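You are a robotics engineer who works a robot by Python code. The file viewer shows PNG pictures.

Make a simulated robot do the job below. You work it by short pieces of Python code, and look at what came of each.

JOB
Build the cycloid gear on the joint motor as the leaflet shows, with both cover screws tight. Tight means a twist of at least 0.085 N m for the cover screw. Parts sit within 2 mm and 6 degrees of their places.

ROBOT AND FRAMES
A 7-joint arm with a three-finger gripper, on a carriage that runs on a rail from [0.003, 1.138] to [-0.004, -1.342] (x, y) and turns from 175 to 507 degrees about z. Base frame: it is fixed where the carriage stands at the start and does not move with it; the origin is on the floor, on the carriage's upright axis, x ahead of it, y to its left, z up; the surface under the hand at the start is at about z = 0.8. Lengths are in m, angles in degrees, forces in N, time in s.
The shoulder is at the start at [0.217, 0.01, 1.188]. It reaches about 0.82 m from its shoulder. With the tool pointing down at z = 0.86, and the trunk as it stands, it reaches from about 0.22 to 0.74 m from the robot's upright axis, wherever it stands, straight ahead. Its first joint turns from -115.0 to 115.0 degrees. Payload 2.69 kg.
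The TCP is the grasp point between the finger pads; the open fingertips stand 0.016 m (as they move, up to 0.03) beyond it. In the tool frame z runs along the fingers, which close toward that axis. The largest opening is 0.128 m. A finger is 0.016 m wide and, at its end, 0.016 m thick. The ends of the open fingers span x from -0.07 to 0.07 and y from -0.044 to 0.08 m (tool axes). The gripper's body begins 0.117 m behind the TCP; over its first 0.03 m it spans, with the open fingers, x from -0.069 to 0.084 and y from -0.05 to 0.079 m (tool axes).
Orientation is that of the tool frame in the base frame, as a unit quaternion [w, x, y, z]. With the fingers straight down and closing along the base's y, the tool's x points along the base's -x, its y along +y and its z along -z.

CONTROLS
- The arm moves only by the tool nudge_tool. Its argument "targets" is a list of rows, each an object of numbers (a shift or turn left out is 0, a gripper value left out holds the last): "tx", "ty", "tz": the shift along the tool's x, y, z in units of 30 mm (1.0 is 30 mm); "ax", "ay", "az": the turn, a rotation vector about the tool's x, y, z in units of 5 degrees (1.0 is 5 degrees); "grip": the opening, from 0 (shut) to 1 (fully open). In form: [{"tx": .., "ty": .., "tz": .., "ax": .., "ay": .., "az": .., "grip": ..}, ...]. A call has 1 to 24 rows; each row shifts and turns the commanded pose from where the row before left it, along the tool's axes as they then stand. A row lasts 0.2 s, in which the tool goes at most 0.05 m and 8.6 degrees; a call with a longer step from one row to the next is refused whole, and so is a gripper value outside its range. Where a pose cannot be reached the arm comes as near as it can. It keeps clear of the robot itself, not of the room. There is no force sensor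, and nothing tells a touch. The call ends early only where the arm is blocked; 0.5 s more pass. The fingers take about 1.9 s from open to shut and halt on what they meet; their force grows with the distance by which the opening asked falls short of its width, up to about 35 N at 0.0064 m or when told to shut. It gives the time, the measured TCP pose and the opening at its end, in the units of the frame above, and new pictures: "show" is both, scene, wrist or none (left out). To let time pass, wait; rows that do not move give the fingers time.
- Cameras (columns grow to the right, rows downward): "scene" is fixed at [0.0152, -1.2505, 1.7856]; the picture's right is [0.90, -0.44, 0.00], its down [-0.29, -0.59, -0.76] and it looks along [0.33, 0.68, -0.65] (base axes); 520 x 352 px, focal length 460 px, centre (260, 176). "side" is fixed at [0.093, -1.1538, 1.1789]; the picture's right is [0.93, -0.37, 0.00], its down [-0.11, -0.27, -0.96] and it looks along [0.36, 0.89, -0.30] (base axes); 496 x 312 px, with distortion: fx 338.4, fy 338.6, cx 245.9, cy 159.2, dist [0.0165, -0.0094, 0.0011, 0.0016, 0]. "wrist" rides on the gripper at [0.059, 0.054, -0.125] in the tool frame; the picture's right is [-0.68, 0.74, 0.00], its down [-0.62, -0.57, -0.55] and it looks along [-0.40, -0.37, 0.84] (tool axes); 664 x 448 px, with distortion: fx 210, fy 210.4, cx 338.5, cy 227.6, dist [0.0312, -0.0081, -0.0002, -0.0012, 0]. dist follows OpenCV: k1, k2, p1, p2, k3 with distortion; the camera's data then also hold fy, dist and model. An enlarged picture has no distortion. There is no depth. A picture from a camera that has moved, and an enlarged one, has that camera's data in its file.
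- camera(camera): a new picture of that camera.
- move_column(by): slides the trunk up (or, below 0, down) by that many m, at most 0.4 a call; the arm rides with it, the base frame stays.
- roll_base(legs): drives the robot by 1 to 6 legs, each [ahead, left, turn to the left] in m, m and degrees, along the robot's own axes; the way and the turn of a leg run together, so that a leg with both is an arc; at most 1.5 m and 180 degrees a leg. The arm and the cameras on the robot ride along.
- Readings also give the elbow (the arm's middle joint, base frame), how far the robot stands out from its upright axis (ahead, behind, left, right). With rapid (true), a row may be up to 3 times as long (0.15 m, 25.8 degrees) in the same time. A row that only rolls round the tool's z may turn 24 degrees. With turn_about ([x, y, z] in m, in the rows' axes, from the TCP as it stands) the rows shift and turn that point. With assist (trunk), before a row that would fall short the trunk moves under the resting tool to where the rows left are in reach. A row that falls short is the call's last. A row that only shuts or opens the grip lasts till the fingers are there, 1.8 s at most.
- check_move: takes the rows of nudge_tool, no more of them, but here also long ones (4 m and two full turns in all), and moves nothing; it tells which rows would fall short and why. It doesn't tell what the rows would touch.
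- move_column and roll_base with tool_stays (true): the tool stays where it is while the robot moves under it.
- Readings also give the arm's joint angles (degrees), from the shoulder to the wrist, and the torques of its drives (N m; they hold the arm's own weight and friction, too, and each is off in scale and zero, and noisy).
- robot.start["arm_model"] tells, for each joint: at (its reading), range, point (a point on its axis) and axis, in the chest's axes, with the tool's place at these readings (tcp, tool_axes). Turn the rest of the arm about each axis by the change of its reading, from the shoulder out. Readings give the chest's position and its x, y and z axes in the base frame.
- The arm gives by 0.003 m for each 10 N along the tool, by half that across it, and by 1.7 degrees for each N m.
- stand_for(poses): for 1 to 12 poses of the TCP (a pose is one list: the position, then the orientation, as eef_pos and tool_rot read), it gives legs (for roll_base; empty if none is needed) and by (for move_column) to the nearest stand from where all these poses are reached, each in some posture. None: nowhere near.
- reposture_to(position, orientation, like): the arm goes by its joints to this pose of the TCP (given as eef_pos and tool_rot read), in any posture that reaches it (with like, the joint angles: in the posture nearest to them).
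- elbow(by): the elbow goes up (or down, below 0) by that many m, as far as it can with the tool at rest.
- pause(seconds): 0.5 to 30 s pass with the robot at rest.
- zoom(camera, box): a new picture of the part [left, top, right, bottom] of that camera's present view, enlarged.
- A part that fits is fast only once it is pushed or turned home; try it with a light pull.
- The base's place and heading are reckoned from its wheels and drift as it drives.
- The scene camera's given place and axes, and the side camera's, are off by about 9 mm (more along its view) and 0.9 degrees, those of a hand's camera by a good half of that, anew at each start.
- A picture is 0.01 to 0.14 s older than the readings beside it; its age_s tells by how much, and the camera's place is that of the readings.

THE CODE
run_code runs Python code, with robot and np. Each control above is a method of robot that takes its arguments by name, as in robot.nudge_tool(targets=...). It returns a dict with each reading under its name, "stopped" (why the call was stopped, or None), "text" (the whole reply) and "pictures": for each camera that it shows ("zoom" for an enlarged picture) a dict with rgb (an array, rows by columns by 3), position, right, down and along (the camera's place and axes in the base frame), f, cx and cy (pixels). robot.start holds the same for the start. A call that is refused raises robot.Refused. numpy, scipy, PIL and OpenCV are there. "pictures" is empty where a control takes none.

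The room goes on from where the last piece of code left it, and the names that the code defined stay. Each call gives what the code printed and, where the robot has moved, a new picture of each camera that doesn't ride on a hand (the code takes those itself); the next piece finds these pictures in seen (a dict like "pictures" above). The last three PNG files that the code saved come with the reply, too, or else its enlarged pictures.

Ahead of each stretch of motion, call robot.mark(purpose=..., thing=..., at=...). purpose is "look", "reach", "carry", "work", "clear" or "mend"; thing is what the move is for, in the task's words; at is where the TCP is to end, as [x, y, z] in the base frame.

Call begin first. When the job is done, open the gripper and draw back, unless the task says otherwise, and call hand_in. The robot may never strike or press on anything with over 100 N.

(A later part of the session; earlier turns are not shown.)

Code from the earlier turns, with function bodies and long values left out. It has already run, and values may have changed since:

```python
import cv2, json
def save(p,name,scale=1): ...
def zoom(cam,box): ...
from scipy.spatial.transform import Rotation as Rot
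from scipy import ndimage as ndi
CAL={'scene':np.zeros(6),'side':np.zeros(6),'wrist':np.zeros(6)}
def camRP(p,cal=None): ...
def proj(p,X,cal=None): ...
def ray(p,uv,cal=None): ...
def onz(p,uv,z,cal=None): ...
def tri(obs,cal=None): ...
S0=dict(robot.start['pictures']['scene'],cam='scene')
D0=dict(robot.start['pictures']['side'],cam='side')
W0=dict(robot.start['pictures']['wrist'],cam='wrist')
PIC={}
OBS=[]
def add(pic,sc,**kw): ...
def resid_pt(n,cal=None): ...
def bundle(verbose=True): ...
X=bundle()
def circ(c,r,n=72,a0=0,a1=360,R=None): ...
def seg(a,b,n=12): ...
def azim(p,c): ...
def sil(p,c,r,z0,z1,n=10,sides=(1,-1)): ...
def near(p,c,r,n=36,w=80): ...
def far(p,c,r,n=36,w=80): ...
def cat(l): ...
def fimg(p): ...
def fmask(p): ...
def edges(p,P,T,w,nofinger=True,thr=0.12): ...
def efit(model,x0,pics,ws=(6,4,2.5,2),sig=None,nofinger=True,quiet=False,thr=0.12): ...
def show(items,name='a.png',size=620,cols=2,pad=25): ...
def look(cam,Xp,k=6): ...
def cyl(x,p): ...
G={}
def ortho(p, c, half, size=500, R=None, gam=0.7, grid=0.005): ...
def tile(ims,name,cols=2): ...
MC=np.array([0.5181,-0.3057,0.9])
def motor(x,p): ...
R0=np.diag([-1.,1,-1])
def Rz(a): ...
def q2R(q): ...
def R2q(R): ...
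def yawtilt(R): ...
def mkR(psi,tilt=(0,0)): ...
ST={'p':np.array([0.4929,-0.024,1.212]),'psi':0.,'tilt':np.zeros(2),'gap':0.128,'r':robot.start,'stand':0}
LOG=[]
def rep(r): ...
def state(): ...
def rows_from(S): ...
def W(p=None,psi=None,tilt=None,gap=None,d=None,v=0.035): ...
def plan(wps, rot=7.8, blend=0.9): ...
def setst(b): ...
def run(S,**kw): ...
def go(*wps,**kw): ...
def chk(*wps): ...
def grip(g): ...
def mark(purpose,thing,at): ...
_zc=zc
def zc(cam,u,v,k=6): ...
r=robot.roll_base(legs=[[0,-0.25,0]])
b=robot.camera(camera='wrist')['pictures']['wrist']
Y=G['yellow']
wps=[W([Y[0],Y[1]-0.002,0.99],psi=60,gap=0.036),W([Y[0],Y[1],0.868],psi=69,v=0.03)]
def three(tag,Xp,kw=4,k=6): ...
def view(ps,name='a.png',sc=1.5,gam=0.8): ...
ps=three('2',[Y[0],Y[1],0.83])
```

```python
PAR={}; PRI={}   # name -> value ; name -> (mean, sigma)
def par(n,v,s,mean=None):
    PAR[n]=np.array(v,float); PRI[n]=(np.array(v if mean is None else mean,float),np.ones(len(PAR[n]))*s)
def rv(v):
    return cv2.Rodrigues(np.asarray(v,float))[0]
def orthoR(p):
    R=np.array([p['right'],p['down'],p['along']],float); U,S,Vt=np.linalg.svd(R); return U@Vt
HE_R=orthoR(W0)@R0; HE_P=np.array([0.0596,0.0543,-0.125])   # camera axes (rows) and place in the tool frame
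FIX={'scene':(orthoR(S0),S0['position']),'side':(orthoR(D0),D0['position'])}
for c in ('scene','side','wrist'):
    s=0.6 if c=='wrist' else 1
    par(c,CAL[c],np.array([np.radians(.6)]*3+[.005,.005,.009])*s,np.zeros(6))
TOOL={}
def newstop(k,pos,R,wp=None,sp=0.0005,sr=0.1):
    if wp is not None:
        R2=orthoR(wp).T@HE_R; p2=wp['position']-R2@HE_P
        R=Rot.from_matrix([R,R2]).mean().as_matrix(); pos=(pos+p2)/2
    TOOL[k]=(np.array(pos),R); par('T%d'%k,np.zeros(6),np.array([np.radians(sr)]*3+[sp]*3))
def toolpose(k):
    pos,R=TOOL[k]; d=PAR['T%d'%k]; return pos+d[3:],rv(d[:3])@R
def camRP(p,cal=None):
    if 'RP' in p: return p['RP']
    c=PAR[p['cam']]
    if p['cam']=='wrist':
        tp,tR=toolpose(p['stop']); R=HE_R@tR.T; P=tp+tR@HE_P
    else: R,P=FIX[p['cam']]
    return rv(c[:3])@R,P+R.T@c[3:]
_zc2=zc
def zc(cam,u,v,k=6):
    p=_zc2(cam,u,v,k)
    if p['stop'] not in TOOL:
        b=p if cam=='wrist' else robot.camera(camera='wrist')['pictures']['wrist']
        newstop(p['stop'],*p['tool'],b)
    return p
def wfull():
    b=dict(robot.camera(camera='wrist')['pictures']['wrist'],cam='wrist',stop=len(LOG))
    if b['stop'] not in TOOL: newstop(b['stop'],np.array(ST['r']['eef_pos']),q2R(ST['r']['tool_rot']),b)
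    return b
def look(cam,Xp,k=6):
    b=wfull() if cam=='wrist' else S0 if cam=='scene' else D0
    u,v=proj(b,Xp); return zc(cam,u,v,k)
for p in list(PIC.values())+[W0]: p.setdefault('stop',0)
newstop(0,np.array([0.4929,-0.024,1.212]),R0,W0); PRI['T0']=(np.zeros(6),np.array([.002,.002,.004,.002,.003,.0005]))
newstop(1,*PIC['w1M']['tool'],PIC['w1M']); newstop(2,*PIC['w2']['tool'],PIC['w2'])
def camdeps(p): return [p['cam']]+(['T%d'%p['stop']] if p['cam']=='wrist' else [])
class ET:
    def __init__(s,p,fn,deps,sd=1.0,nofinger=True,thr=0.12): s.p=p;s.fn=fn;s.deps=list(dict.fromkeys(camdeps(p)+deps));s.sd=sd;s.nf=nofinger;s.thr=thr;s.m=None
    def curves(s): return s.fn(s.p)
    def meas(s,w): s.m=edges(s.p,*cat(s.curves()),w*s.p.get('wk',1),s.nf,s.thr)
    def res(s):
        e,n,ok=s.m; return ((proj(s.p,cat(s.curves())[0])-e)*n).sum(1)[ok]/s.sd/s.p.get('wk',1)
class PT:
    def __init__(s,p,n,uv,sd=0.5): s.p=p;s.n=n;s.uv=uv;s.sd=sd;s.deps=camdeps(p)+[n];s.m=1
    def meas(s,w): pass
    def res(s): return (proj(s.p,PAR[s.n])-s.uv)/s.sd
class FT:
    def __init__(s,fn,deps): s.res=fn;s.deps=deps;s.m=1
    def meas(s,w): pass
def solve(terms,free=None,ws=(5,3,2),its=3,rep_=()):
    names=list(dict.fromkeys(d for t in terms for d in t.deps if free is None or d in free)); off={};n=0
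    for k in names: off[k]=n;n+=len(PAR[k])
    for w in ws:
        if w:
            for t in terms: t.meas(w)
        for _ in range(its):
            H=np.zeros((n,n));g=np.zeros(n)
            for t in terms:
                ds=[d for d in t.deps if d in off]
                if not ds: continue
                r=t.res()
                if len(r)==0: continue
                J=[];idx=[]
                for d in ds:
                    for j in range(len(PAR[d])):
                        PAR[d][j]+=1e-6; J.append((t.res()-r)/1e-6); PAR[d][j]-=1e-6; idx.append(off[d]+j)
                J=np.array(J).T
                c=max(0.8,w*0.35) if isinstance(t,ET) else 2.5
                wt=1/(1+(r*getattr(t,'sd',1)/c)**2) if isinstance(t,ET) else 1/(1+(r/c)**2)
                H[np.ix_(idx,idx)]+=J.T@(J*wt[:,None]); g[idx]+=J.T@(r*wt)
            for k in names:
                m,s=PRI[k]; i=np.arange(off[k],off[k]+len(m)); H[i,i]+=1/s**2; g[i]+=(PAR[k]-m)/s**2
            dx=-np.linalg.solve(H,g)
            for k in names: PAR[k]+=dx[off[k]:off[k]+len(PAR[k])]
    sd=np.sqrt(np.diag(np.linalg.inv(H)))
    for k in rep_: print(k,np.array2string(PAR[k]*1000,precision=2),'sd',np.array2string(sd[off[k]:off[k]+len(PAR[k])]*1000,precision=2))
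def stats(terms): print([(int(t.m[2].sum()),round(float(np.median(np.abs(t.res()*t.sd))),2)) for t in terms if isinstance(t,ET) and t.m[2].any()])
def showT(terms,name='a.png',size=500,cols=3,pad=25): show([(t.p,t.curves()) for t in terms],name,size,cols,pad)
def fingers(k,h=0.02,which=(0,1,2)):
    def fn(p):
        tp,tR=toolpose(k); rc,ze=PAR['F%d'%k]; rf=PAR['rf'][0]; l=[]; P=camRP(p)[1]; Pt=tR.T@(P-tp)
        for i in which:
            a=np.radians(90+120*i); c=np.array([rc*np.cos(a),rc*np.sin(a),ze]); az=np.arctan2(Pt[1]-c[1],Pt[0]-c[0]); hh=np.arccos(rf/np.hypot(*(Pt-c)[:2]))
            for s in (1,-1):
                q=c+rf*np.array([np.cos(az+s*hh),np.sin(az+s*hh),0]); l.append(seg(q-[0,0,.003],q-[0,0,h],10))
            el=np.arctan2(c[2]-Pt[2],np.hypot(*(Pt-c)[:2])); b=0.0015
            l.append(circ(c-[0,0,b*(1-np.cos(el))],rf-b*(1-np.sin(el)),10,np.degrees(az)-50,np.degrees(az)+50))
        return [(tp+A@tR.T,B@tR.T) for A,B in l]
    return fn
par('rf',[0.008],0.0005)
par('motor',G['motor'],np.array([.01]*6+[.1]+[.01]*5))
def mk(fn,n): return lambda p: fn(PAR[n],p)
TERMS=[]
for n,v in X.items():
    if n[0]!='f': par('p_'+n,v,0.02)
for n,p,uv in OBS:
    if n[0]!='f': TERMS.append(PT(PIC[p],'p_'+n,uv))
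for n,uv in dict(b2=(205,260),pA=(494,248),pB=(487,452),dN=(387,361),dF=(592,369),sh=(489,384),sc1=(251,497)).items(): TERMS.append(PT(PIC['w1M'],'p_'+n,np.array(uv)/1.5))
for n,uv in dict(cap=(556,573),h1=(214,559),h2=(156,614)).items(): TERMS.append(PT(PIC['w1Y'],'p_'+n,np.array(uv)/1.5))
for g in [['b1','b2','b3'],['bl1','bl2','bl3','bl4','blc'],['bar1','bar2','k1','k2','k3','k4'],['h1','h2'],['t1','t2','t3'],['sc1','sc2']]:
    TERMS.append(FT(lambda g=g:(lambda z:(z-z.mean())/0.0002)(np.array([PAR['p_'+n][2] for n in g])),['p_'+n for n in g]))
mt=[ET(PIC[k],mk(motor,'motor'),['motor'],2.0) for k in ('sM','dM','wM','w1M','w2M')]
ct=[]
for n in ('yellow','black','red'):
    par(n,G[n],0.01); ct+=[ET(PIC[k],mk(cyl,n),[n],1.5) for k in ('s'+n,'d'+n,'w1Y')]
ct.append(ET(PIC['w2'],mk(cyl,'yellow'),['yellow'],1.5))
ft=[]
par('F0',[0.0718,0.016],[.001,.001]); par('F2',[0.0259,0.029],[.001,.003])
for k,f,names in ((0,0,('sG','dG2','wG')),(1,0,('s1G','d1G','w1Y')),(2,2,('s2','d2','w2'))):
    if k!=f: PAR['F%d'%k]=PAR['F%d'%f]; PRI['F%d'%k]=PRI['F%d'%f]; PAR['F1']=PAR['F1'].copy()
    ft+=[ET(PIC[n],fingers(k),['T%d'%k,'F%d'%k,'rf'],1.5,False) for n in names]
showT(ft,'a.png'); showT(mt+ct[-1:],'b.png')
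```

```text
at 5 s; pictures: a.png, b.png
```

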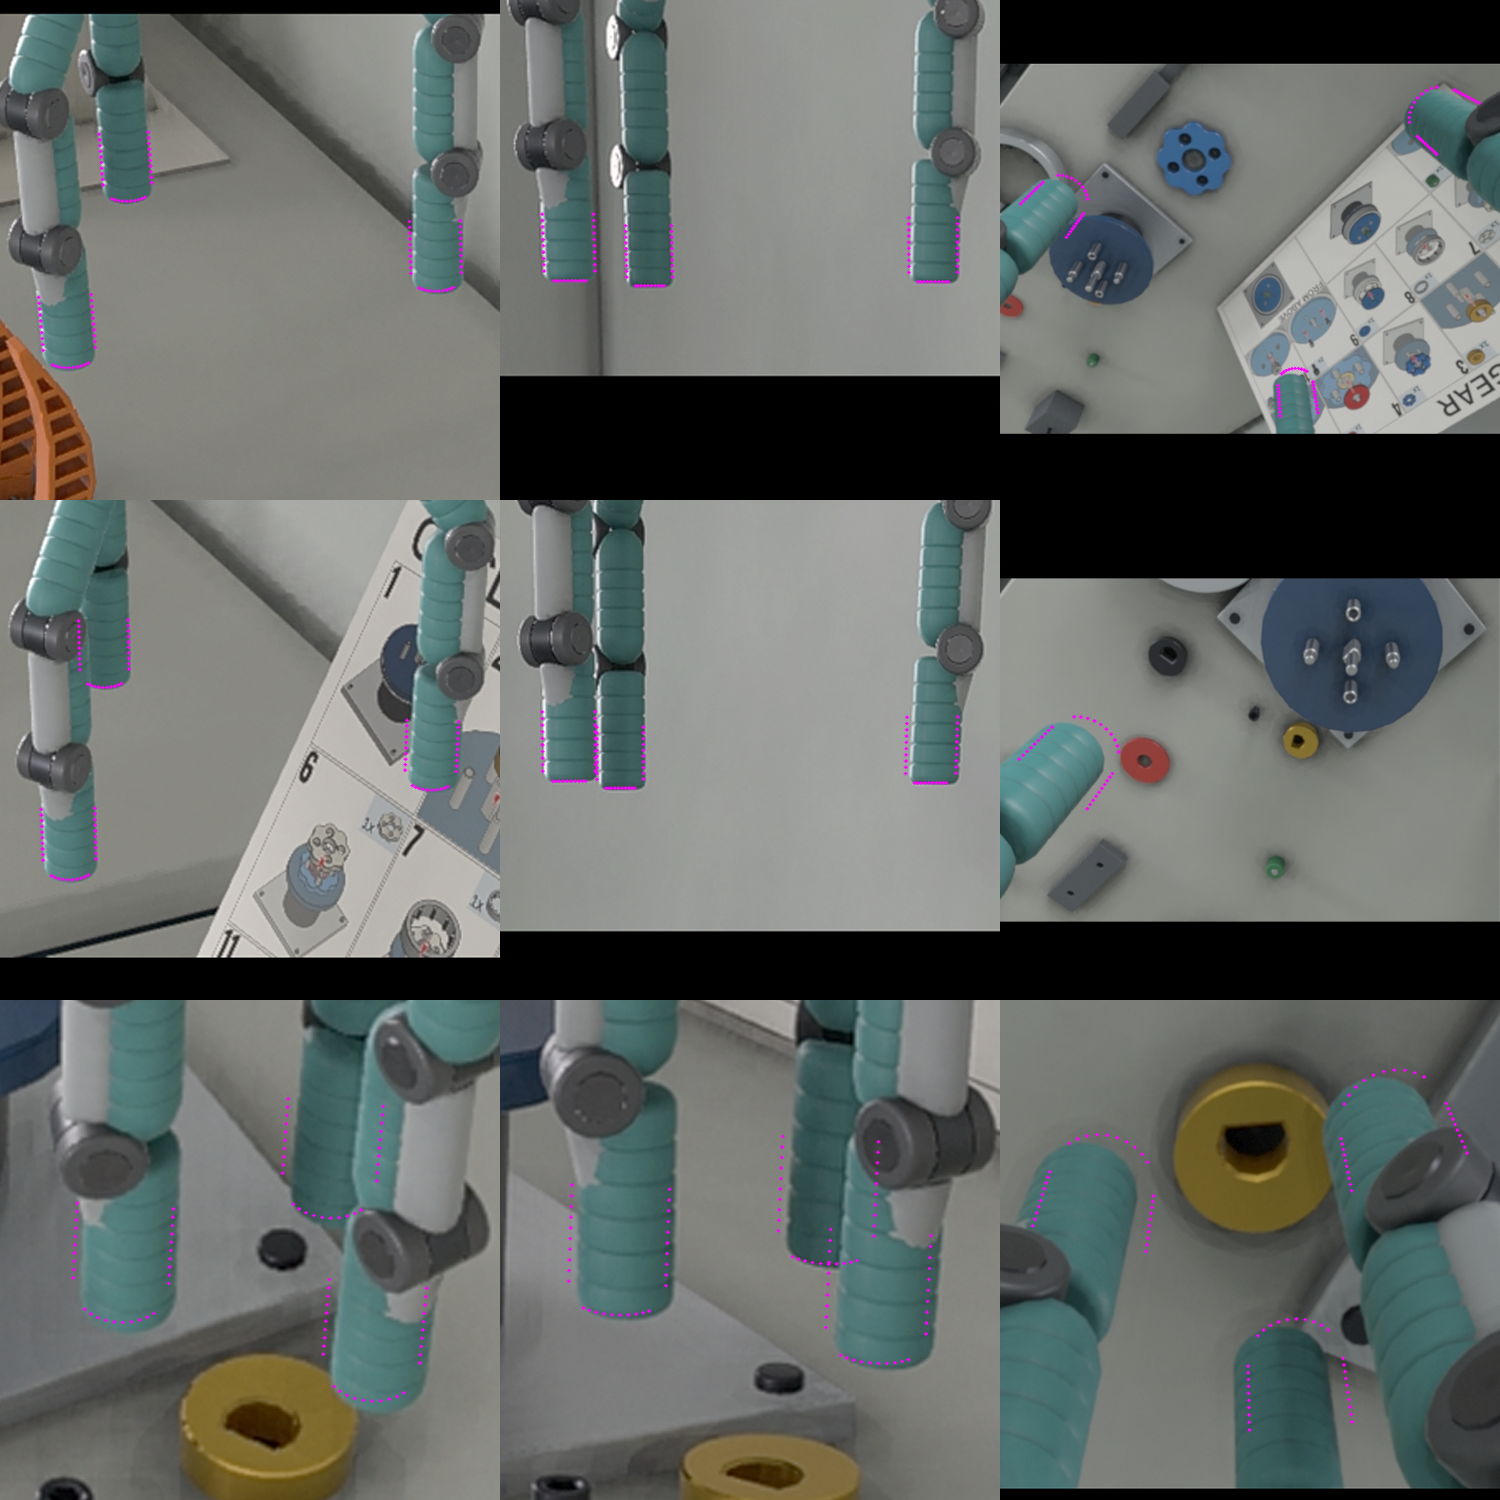

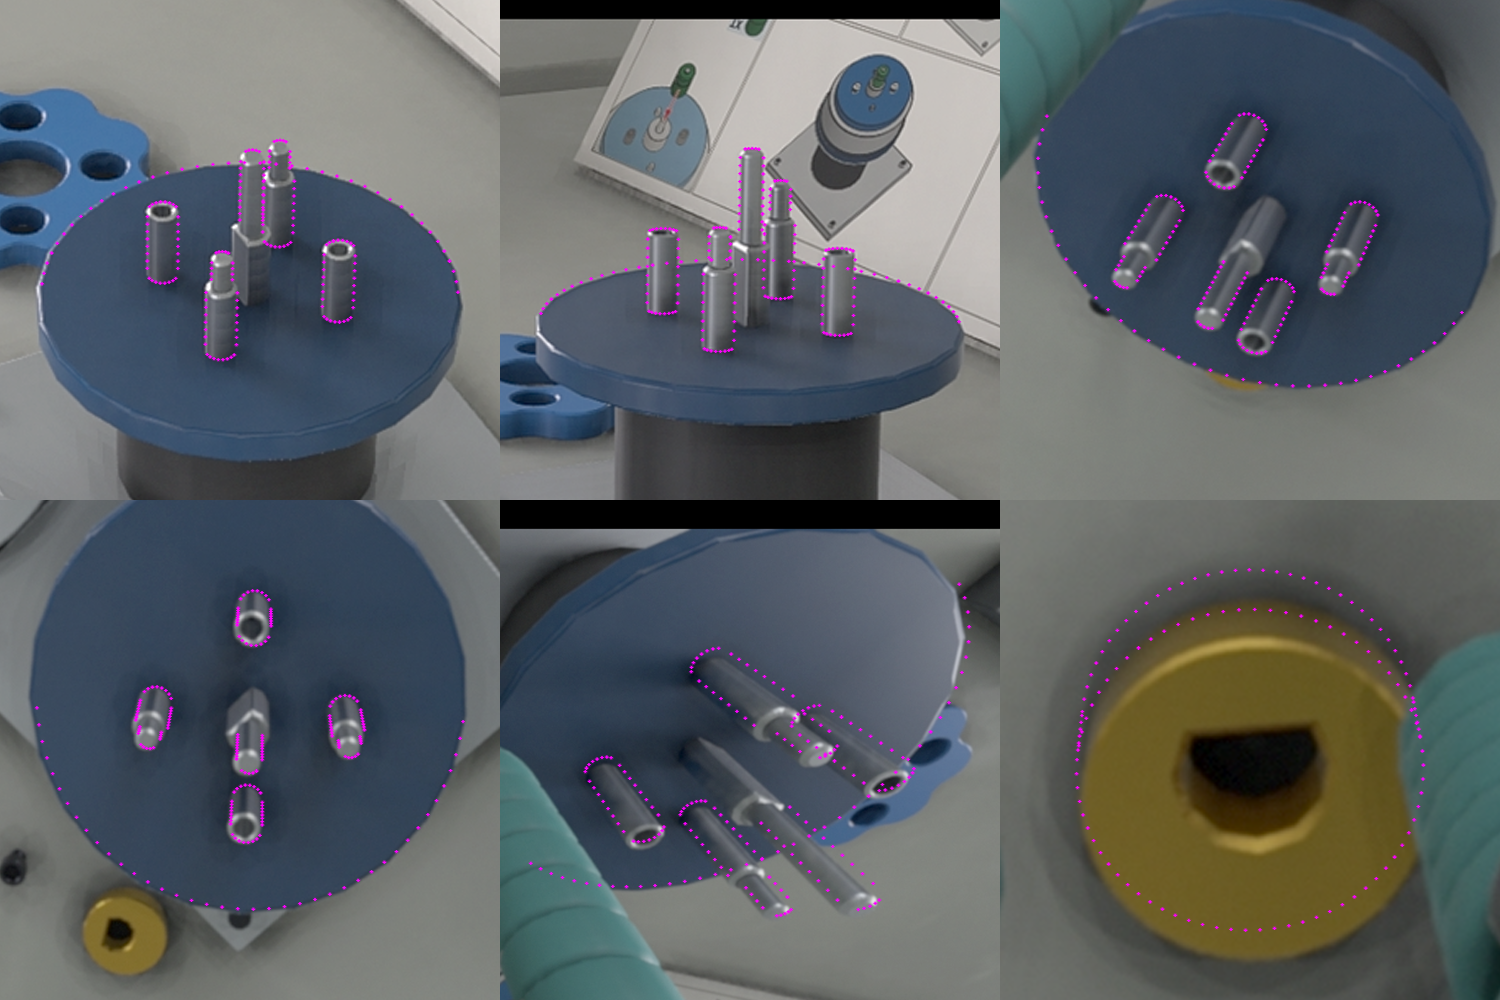

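```python
def teal(p):
    q=dict(p); a=p['rgb'].astype(np.float32); a=ndi.gaussian_filter(a,(0.7,0.7,0)); R,Gc,B=a[...,0],a[...,1],a[...,2]
    t=((Gc-R)-1.0*np.abs(B-0.96*Gc))/(Gc+12); t=np.clip(t,0.0,0.4)*10
    q['fi']=np.stack([t,0.5*np.sqrt(Gc+4),0*t],-1); return q
for t in ft: t.p=teal(t.p); t.thr=0.3
for n,uv in dict(pB=(1120,822),pA=(1351,772),dN=(1281,744),dF=(1243,895),sh=(1323,887)).items():
    TERMS.append(PT(PIC['w2M'],'p_'+n,(np.array(uv)-[780,528])/[780/664,528/448],1.5))
for t in ft:
    if t.p['cam']=='wrist': t.p['wk']=2
TERMS+=mt+ct+ft
solve(TERMS,ws=(12,8,5,3,2),its=2,rep_=['scene','side','wrist','T0','T1','T2','F0','F1','F2','rf','motor','yellow','black','red']); stats(TERMS)
showT(ft,'a.png'); showT(mt+ct[-1:],'b.png')
```

```text
scene [15.39 -0.4  -1.05  1.18  4.91 10.32] sd [0.93 1.31 1.08 1.76 1.35 2.14]
side [-7.51 -5.01 -3.51  0.96 -0.5   0.92] sd [0.77 1.42 0.97 1.37 1.02 1.59]
wrist [ 7.07  0.65 -4.07 -1.78 -2.45 -1.29] sd [1.09 1.1  0.96 0.21 0.42 0.63]
T0 [-1.03 -0.47  0.44 -0.86  0.37 -0.04] sd [1.08 1.1  1.33 0.58 0.71 0.4 ]
T1 [-0.68  0.57  0.62  0.11  0.86 -0.26] sd [1.04 1.07 1.23 0.39 0.41 0.39]
T2 [ 0.46  0.09 -0.1  -0.08 -0.94  0.39] sd [1.43 1.35 1.33 0.4  0.41 0.46]
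F0 [72.42 15.75] sd [0.15 0.67]
F1 [72.46 15.73] sd [0.15 0.67]
F2 [26.08 29.56] sd [0.09 0.7 ]
rf [7.62] sd [0.04]
motor [ 518.32 -303.69  875.3   899.02    4.58   27.54  782.84    3.44  927.68    2.97  910.96   62.71] sd [0.39 0.39 0.78 0.78 0.05 0.07 2.39 0.09 0.78 0.1  0.78 0.17]
yellow [ 560.42 -404.53  809.33   14.92  800.17] sd [0.43 0.42 0.84 0.05 0.85]
black [ 436.44 -432.01  809.48   14.73  800.23] sd [0.46 0.47 0.84 0.07 0.85]
red [ 480.34 -521.99  803.52   21.29  800.35] sd [0.49 0.53 0.85 0.07 0.86]
[(197, 0.49), (185, 0.46), (199, 0.29), (192, 0.43), (167, 0.47), (120, 0.3), (120, 0.4), (116, 0.29), (119, 0.29), (116, 0.25), (116, 0.23), (117, 0.22), (120, 0.3), (119, 0.33), (101, 0.41), (89, 0.39), (90, 0.45), (89, 0.26), (83, 0.28), (90, 0.48), (30, 0.53), (77, 0.42), (78, 0.23), (83, 0.41)]
at 5 s; pictures: a.png, b.png
```

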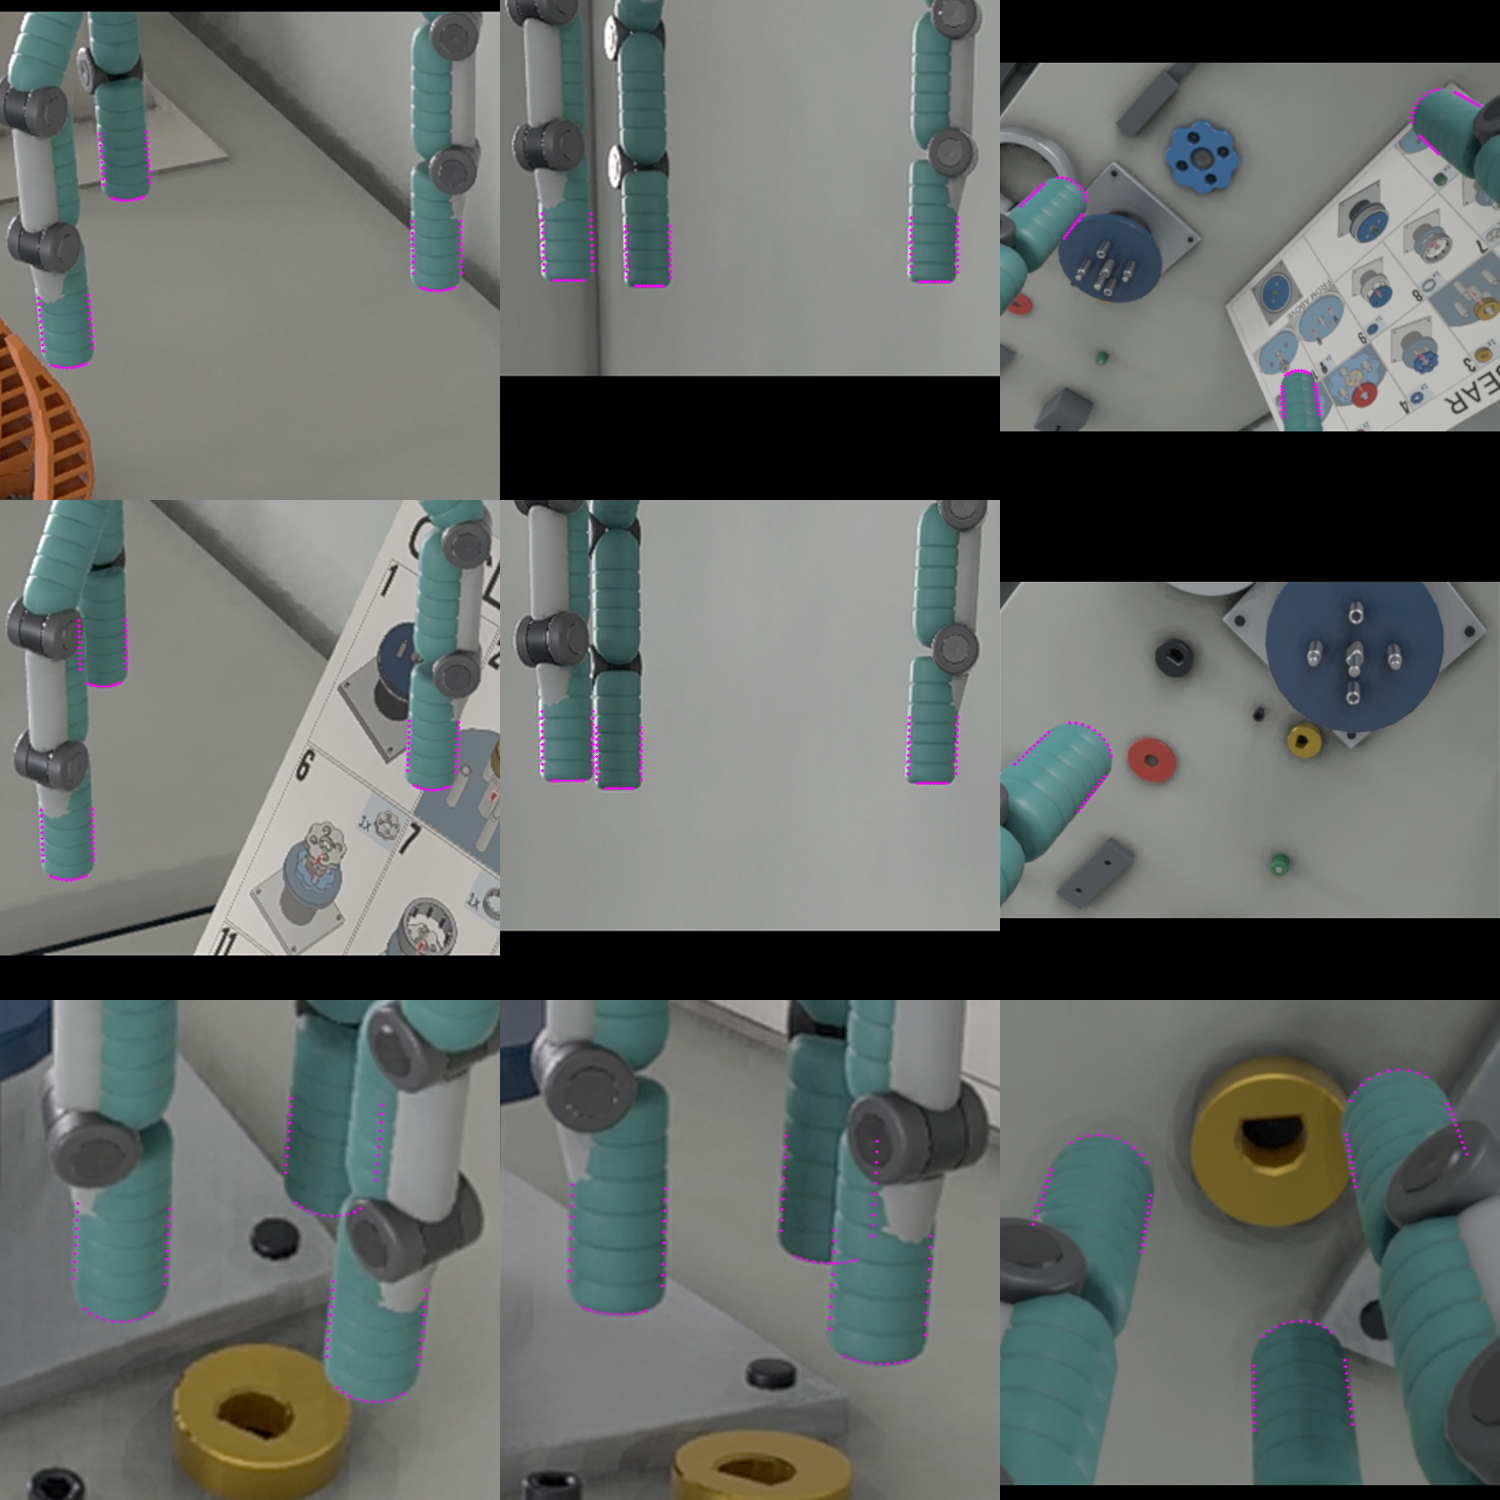

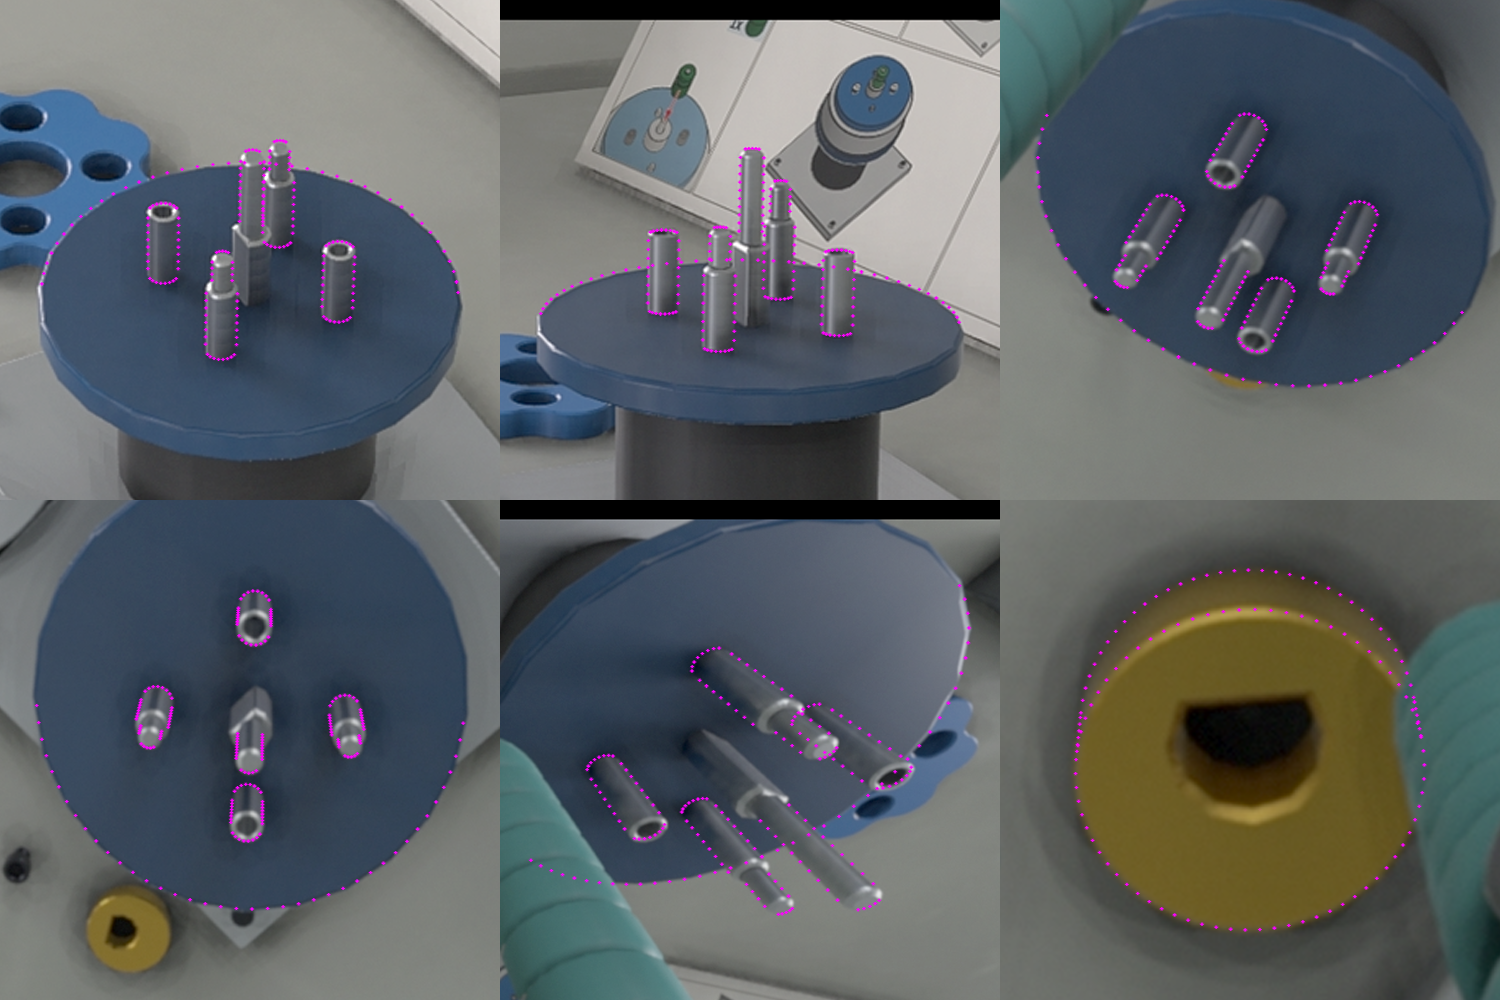

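```python
Y=PAR['yellow'].copy(); MO=PAR['motor']; MC=np.array([MO[0],MO[1],MO[3]])
PIC['w2z']=look('wrist',Y[:3],6); PIC['w2S']=look('wrist',MC,6)
tile([ortho(PIC['w2z'],Y[:3]+[0,0,.0003],.018,700),ortho(PIC['w2z'],[Y[0],Y[1],0.8002],.018,700,gam=.45),ortho(PIC['w2S'],MC,.012,700),ortho(PIC['w1M'],MC,.012,700)],'a.png')
save(PIC['w2S'],'b.png',2)
print(toolpose(2)[0],yawtilt(toolpose(2)[1]),ST['p'])
```

```text
[ 0.5588 -0.4074  0.8701] (np.float64(68.82158680863557), array([-0.0501, -0.0025])) [ 0.5599 -0.4072  0.868 ]
at 5 s; pictures: a.png, b.png
```

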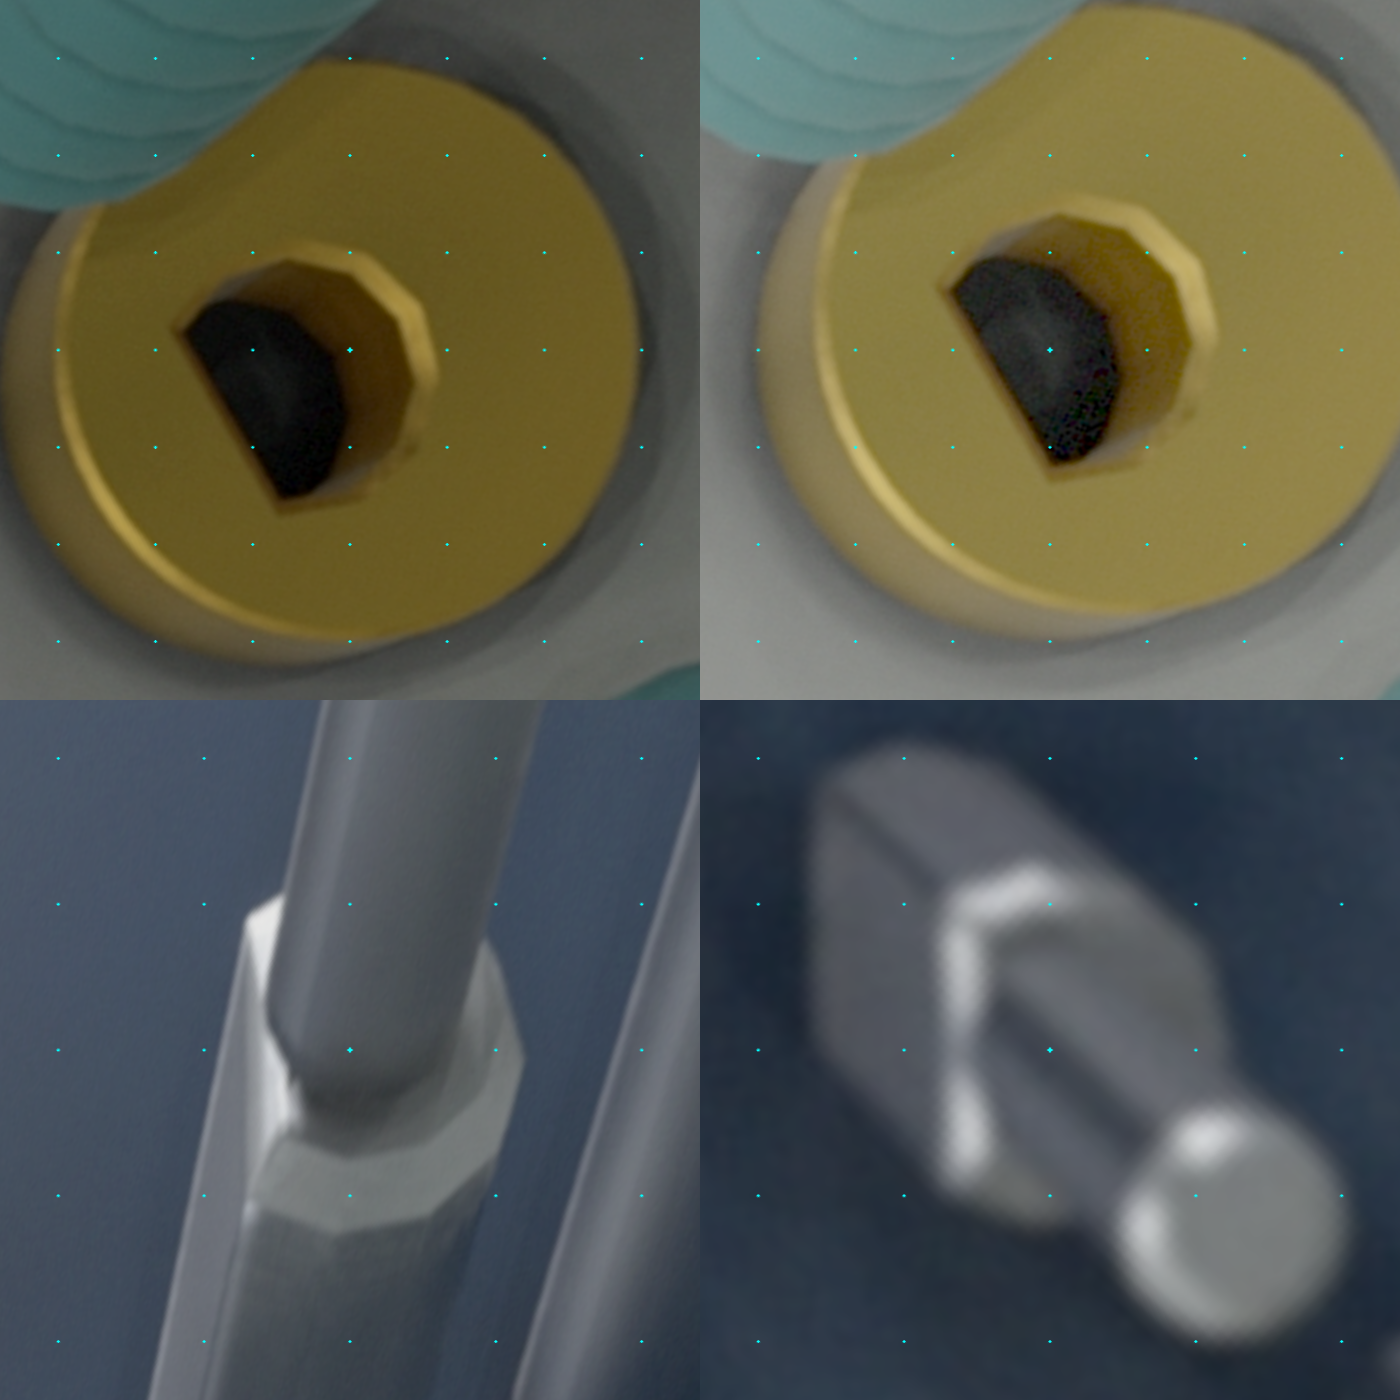

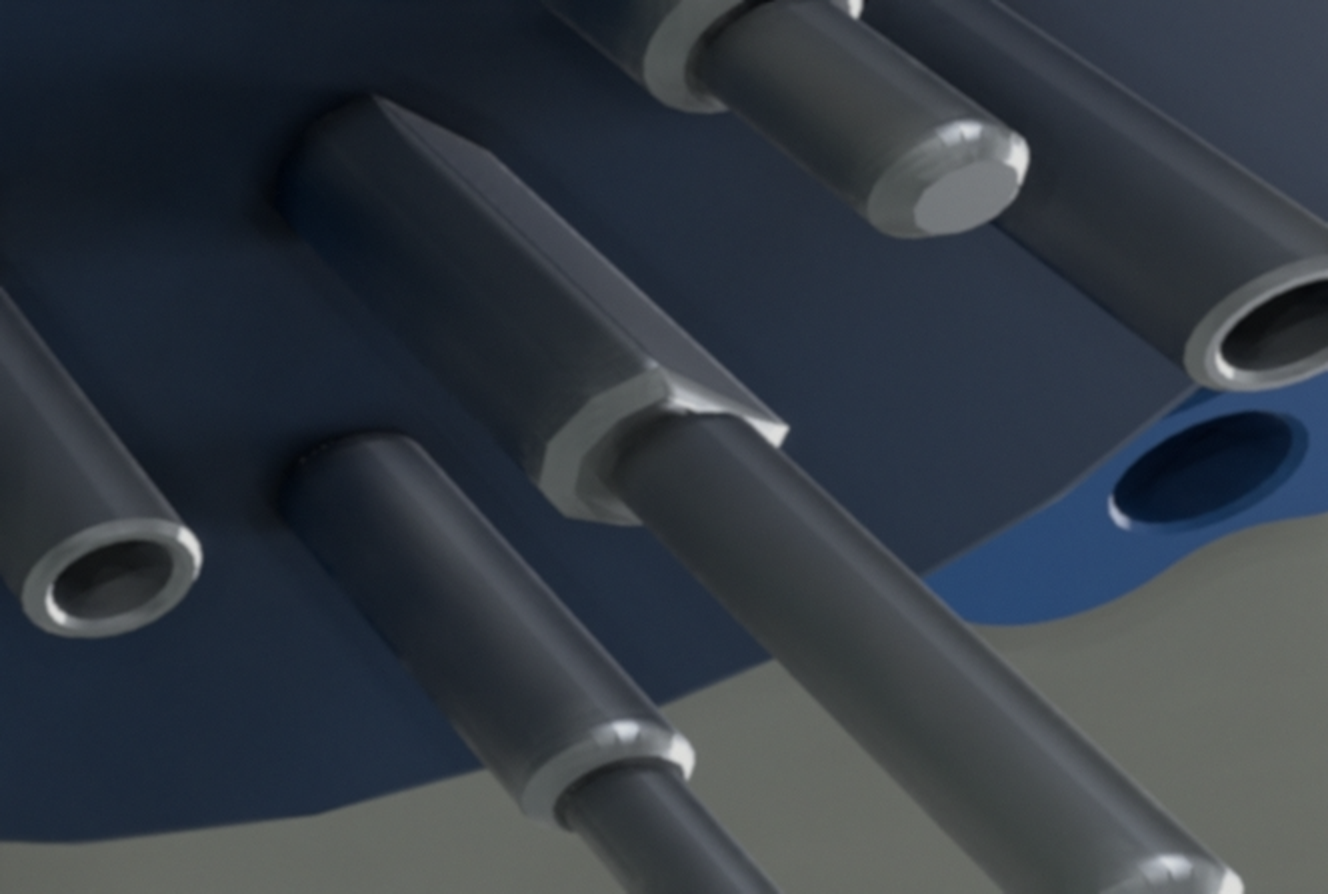

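```python
def now(): return toolpose(wfull()['stop'])
tp,_=now(); d=np.array([Y[0],Y[1],0.8337])-tp
go(W(d=[d[0],d[1],-0.018],v=0.02),W(d=[0,0,d[2]+0.018],v=0.012))
k=len(LOG); ps=three('3',[Y[0],Y[1],0.815])
def fitstop(k,ps,extra=(),gap=None,ze=0.0296,rep_=(),free=()):
    par('F%d'%k,[ST['r']['finger_gap']/2+0.0082,ze],[.001,.001])
    ts=[ET(teal(p),fingers(k),['T%d'%k,'F%d'%k,'rf'],1.5,False,0.3) for p in ps]+list(extra)
    solve(ts,free=['T%d'%k,'F%d'%k]+list(free),ws=(8,5,3,2),its=2,rep_=['T%d'%k,'F%d'%k]+list(rep_)); stats(ts)
    tp,tR=toolpose(k); y,t=yawtilt(tR); print('tool',tp,'yaw %.2f'%y,t,'tips z %.4f'%(tp[2]-PAR['F%d'%k][1]),'vs cmd mm',np.round((tp-ST['p'])*1000,2))
    return ts
ts=fitstop(k,ps,[ET(ps[2],mk(cyl,'yellow'),['yellow'],1.5)]); view(ps)
```

```text
t=6.5 pos [ 0.5628 -0.4053  0.8319] err mm [ 1.3 -1.   0.3] yaw 68.81 (cmd 69.00) tilt [0. 0.] gap 0.0357 stopped None
   q [15.3, 3.2, 59.4, 102.9, -5.3, 20.4, -92.2] tq [0.68, 0.01, -14.78, -2.41, 0.17, 0.05, -0.2]
T3 [-0.93  0.45  0.19 -0.27 -0.74  0.59] sd [1.69 1.69 1.64 0.1  0.08 0.2 ]
F3 [25.95 29.65] sd [0.07 0.16]
[(65, 0.62), (70, 0.53), (65, 0.99), (96, 0.52)]
tool [ 0.5612 -0.4054  0.8323] yaw 68.84 [-0.1031  0.0098] tips z 0.8027 vs cmd mm [-0.29 -1.06  0.78]
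at 6 s; pictures: scene, side, a.png
```

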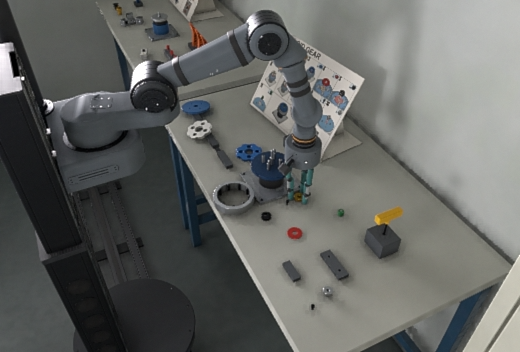

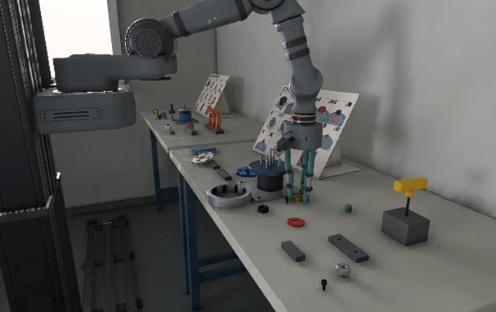

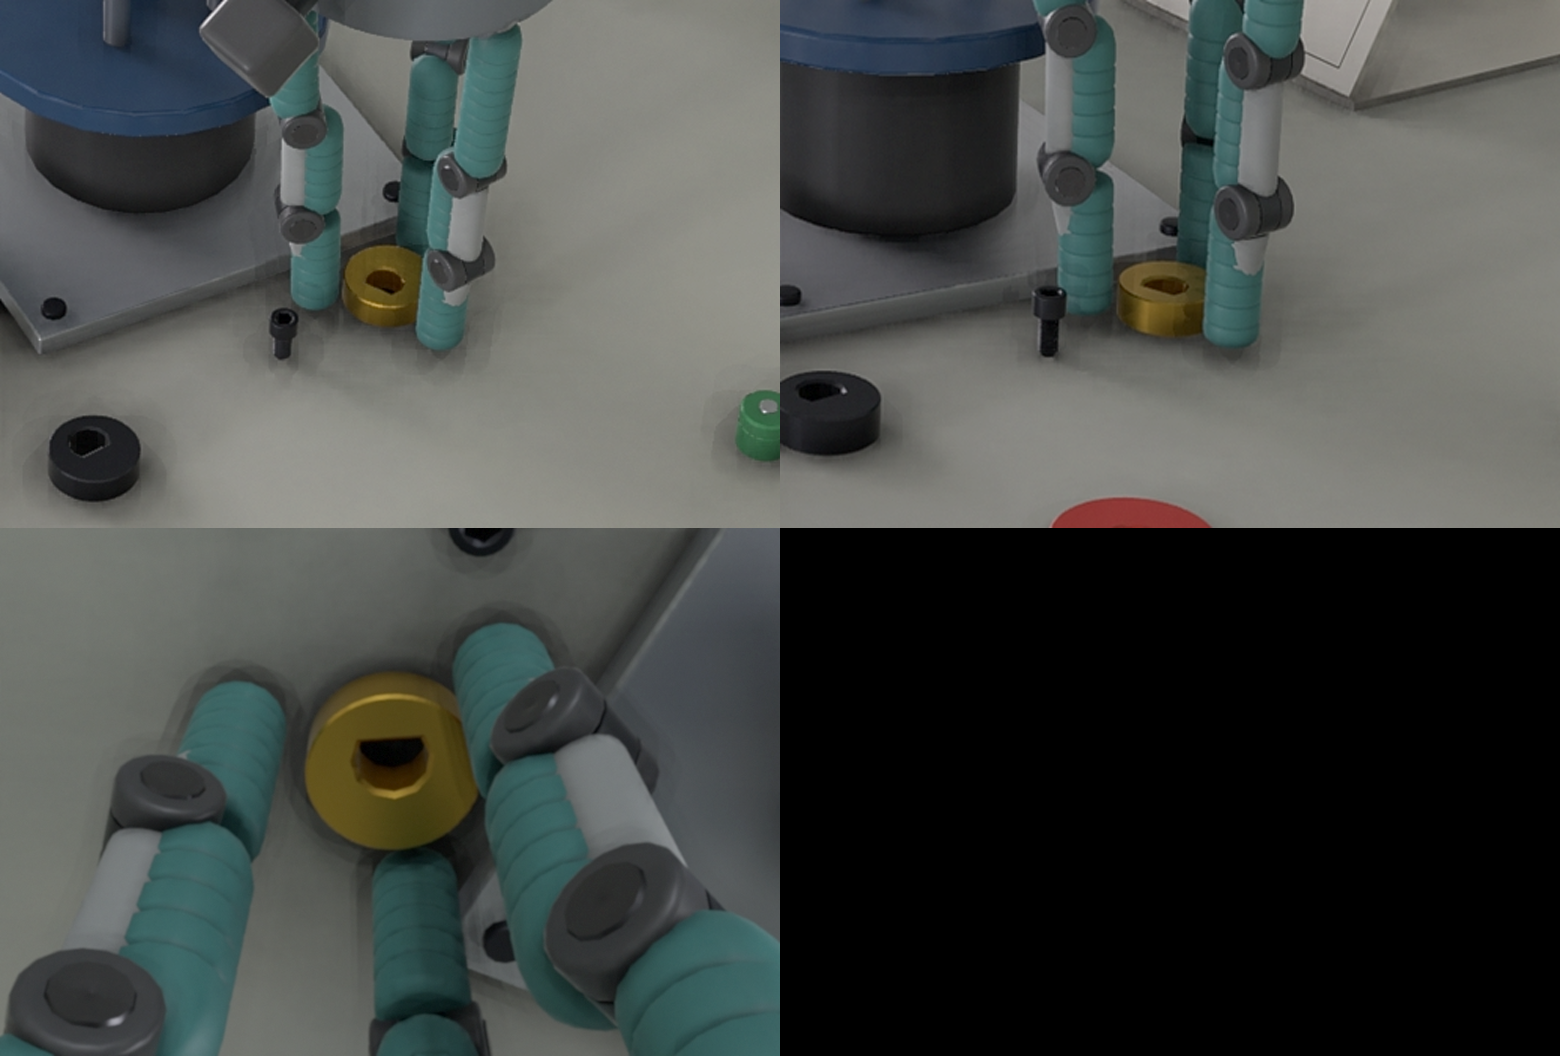

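```python
def fine(d,psi=None,gap=None,n=1,tilt=None):
    a=state(); b=a.copy(); b[:3]+=d
    if psi is not None: b[3]=psi
    if tilt is not None: b[4:6]=tilt
    S=[a+(b-a)*(i+1)/n for i in range(n)]
    if gap is not None: S.append(b.copy()); S[-1][6]=gap
    return run(S)
fine([-0.0007,0.0008,0.0016],gap=0.0255)
k=len(LOG); ps=three('4',[Y[0],Y[1],0.815])
def dpoly(c,phi,r,d,R=None,n=5,idx=None):
    h=np.arccos(-d/r); a=phi+np.pi+np.linspace(-h,h,9); V=np.stack([r*np.cos(a),r*np.sin(a),0*a],1)
    if R is not None: V=V@R.T
    V=V+c; l=[]
    for i in range(9):
        if idx is not None and i not in idx: continue
        A,B=V[i],V[(i+1)%9]; l.append(seg(A+(B-A)*.15,A+(B-A)*.85,n*3 if i==8 else n))
    return l
def tiltR(a,b): return rv([a,b,0.])
def camm(n,sgn):
    # x,y,ztop,phi,tiltx,tilty ; shape: r,e,rh,dh,chamfer
    def fn(p):
        x=PAR[n]; r,e,rh,dh,ch=PAR['camshape']; R=tiltR(x[4],x[5]); c=x[:3]; u=R[:,2]; az=azim(p,c)
        l=[circ(c-u*0.0003,r-0.0002,40,az+100,az+260,R),circ(c-u*0.0097,r-0.0002,30,az-70,az+70,R)]
        if p['cam']=='wrist':
            hc=c+sgn*e*R@np.array([np.cos(x[3]),np.sin(x[3]),0]); l+=dpoly(hc-u*ch,x[3],rh,dh,R)
        else: l+=sil(p,c,r,x[2]-.009,x[2]-.001,6)
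        return l
    return fn
par('camshape',[0.0149,0.003,0.0063,0.0038,0.001],[.0003,.0003,.0003,.0003,.0002])
par('y0',[Y[0],Y[1],0.8097,np.radians(210.45),0,0],[.001,.001,.0003,.05,1e-5,1e-5])
PIC['w2z']['wk']=1.5
t0=[ET(PIC['w2z'],camm('y0',1),['y0','camshape']),ET(PIC['syellow'],camm('y0',1),['y0','camshape']),ET(PIC['dyellow'],camm('y0',1),['y0','camshape'])]
solve(t0,free=['y0','camshape'],ws=(3,2,2),rep_=['y0','camshape']); print(np.degrees(PAR['y0'][3]))
par('y4',PAR['y0'],[.002,.002,.0005,.05,.02,.02])
te=[ET(p,camm('y4',1),['y4']) for p in ps]
ts=fitstop(k,ps,te,free=['y4'],rep_=['y4']); print(np.degrees(PAR['y4'][3:]))
showT(t0[:1]+te+ts[:3],cols=4,size=400)
```

```text
t=7.3 pos [ 0.5602 -0.4036  0.8331] err mm [-0.6 -0.1 -0.1] yaw 68.81 (cmd 69.00) tilt [-0.09 -0.06] gap 0.0296 stopped None
   q [15.2, 3.2, 59.1, 103.5, -5.3, 20.1, -91.9] tq [0.29, -0.16, -14.68, -2.8, 0.04, 0.12, -0.2]
y0 [ 560.37 -404.47  809.77 3663.32    0.     -0.  ] sd [ 0.05  0.05  0.08 17.33  0.01  0.01]
camshape [15.06  2.88  6.24  3.75  0.98] sd [0.03 0.12 0.05 0.09 0.19]
209.89255625719414
T4 [-0.53  0.29 -0.04 -0.16 -1.05 -0.27] sd [1.69 1.7  1.64 0.14 0.2  0.22]
F4 [22.7  29.57] sd [0.06 0.17]
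y4 [ 560.19 -404.14  809.77 3667.26   -4.04  -12.  ] sd [ 0.15  0.19  0.15 17.    6.9   7.73]
[(79, 0.47), (76, 0.4), (69, 1.16), (42, 0.2), (40, 0.08), (98, 0.23)]
tool [ 0.5602 -0.4041  0.833 ] yaw 68.78 [-0.1575 -0.0663] tips z 0.8035 vs cmd mm [-0.63 -0.58 -0.11]
[210.1185  -0.2313  -0.6876]
at 7 s; pictures: scene, side, a.png
```

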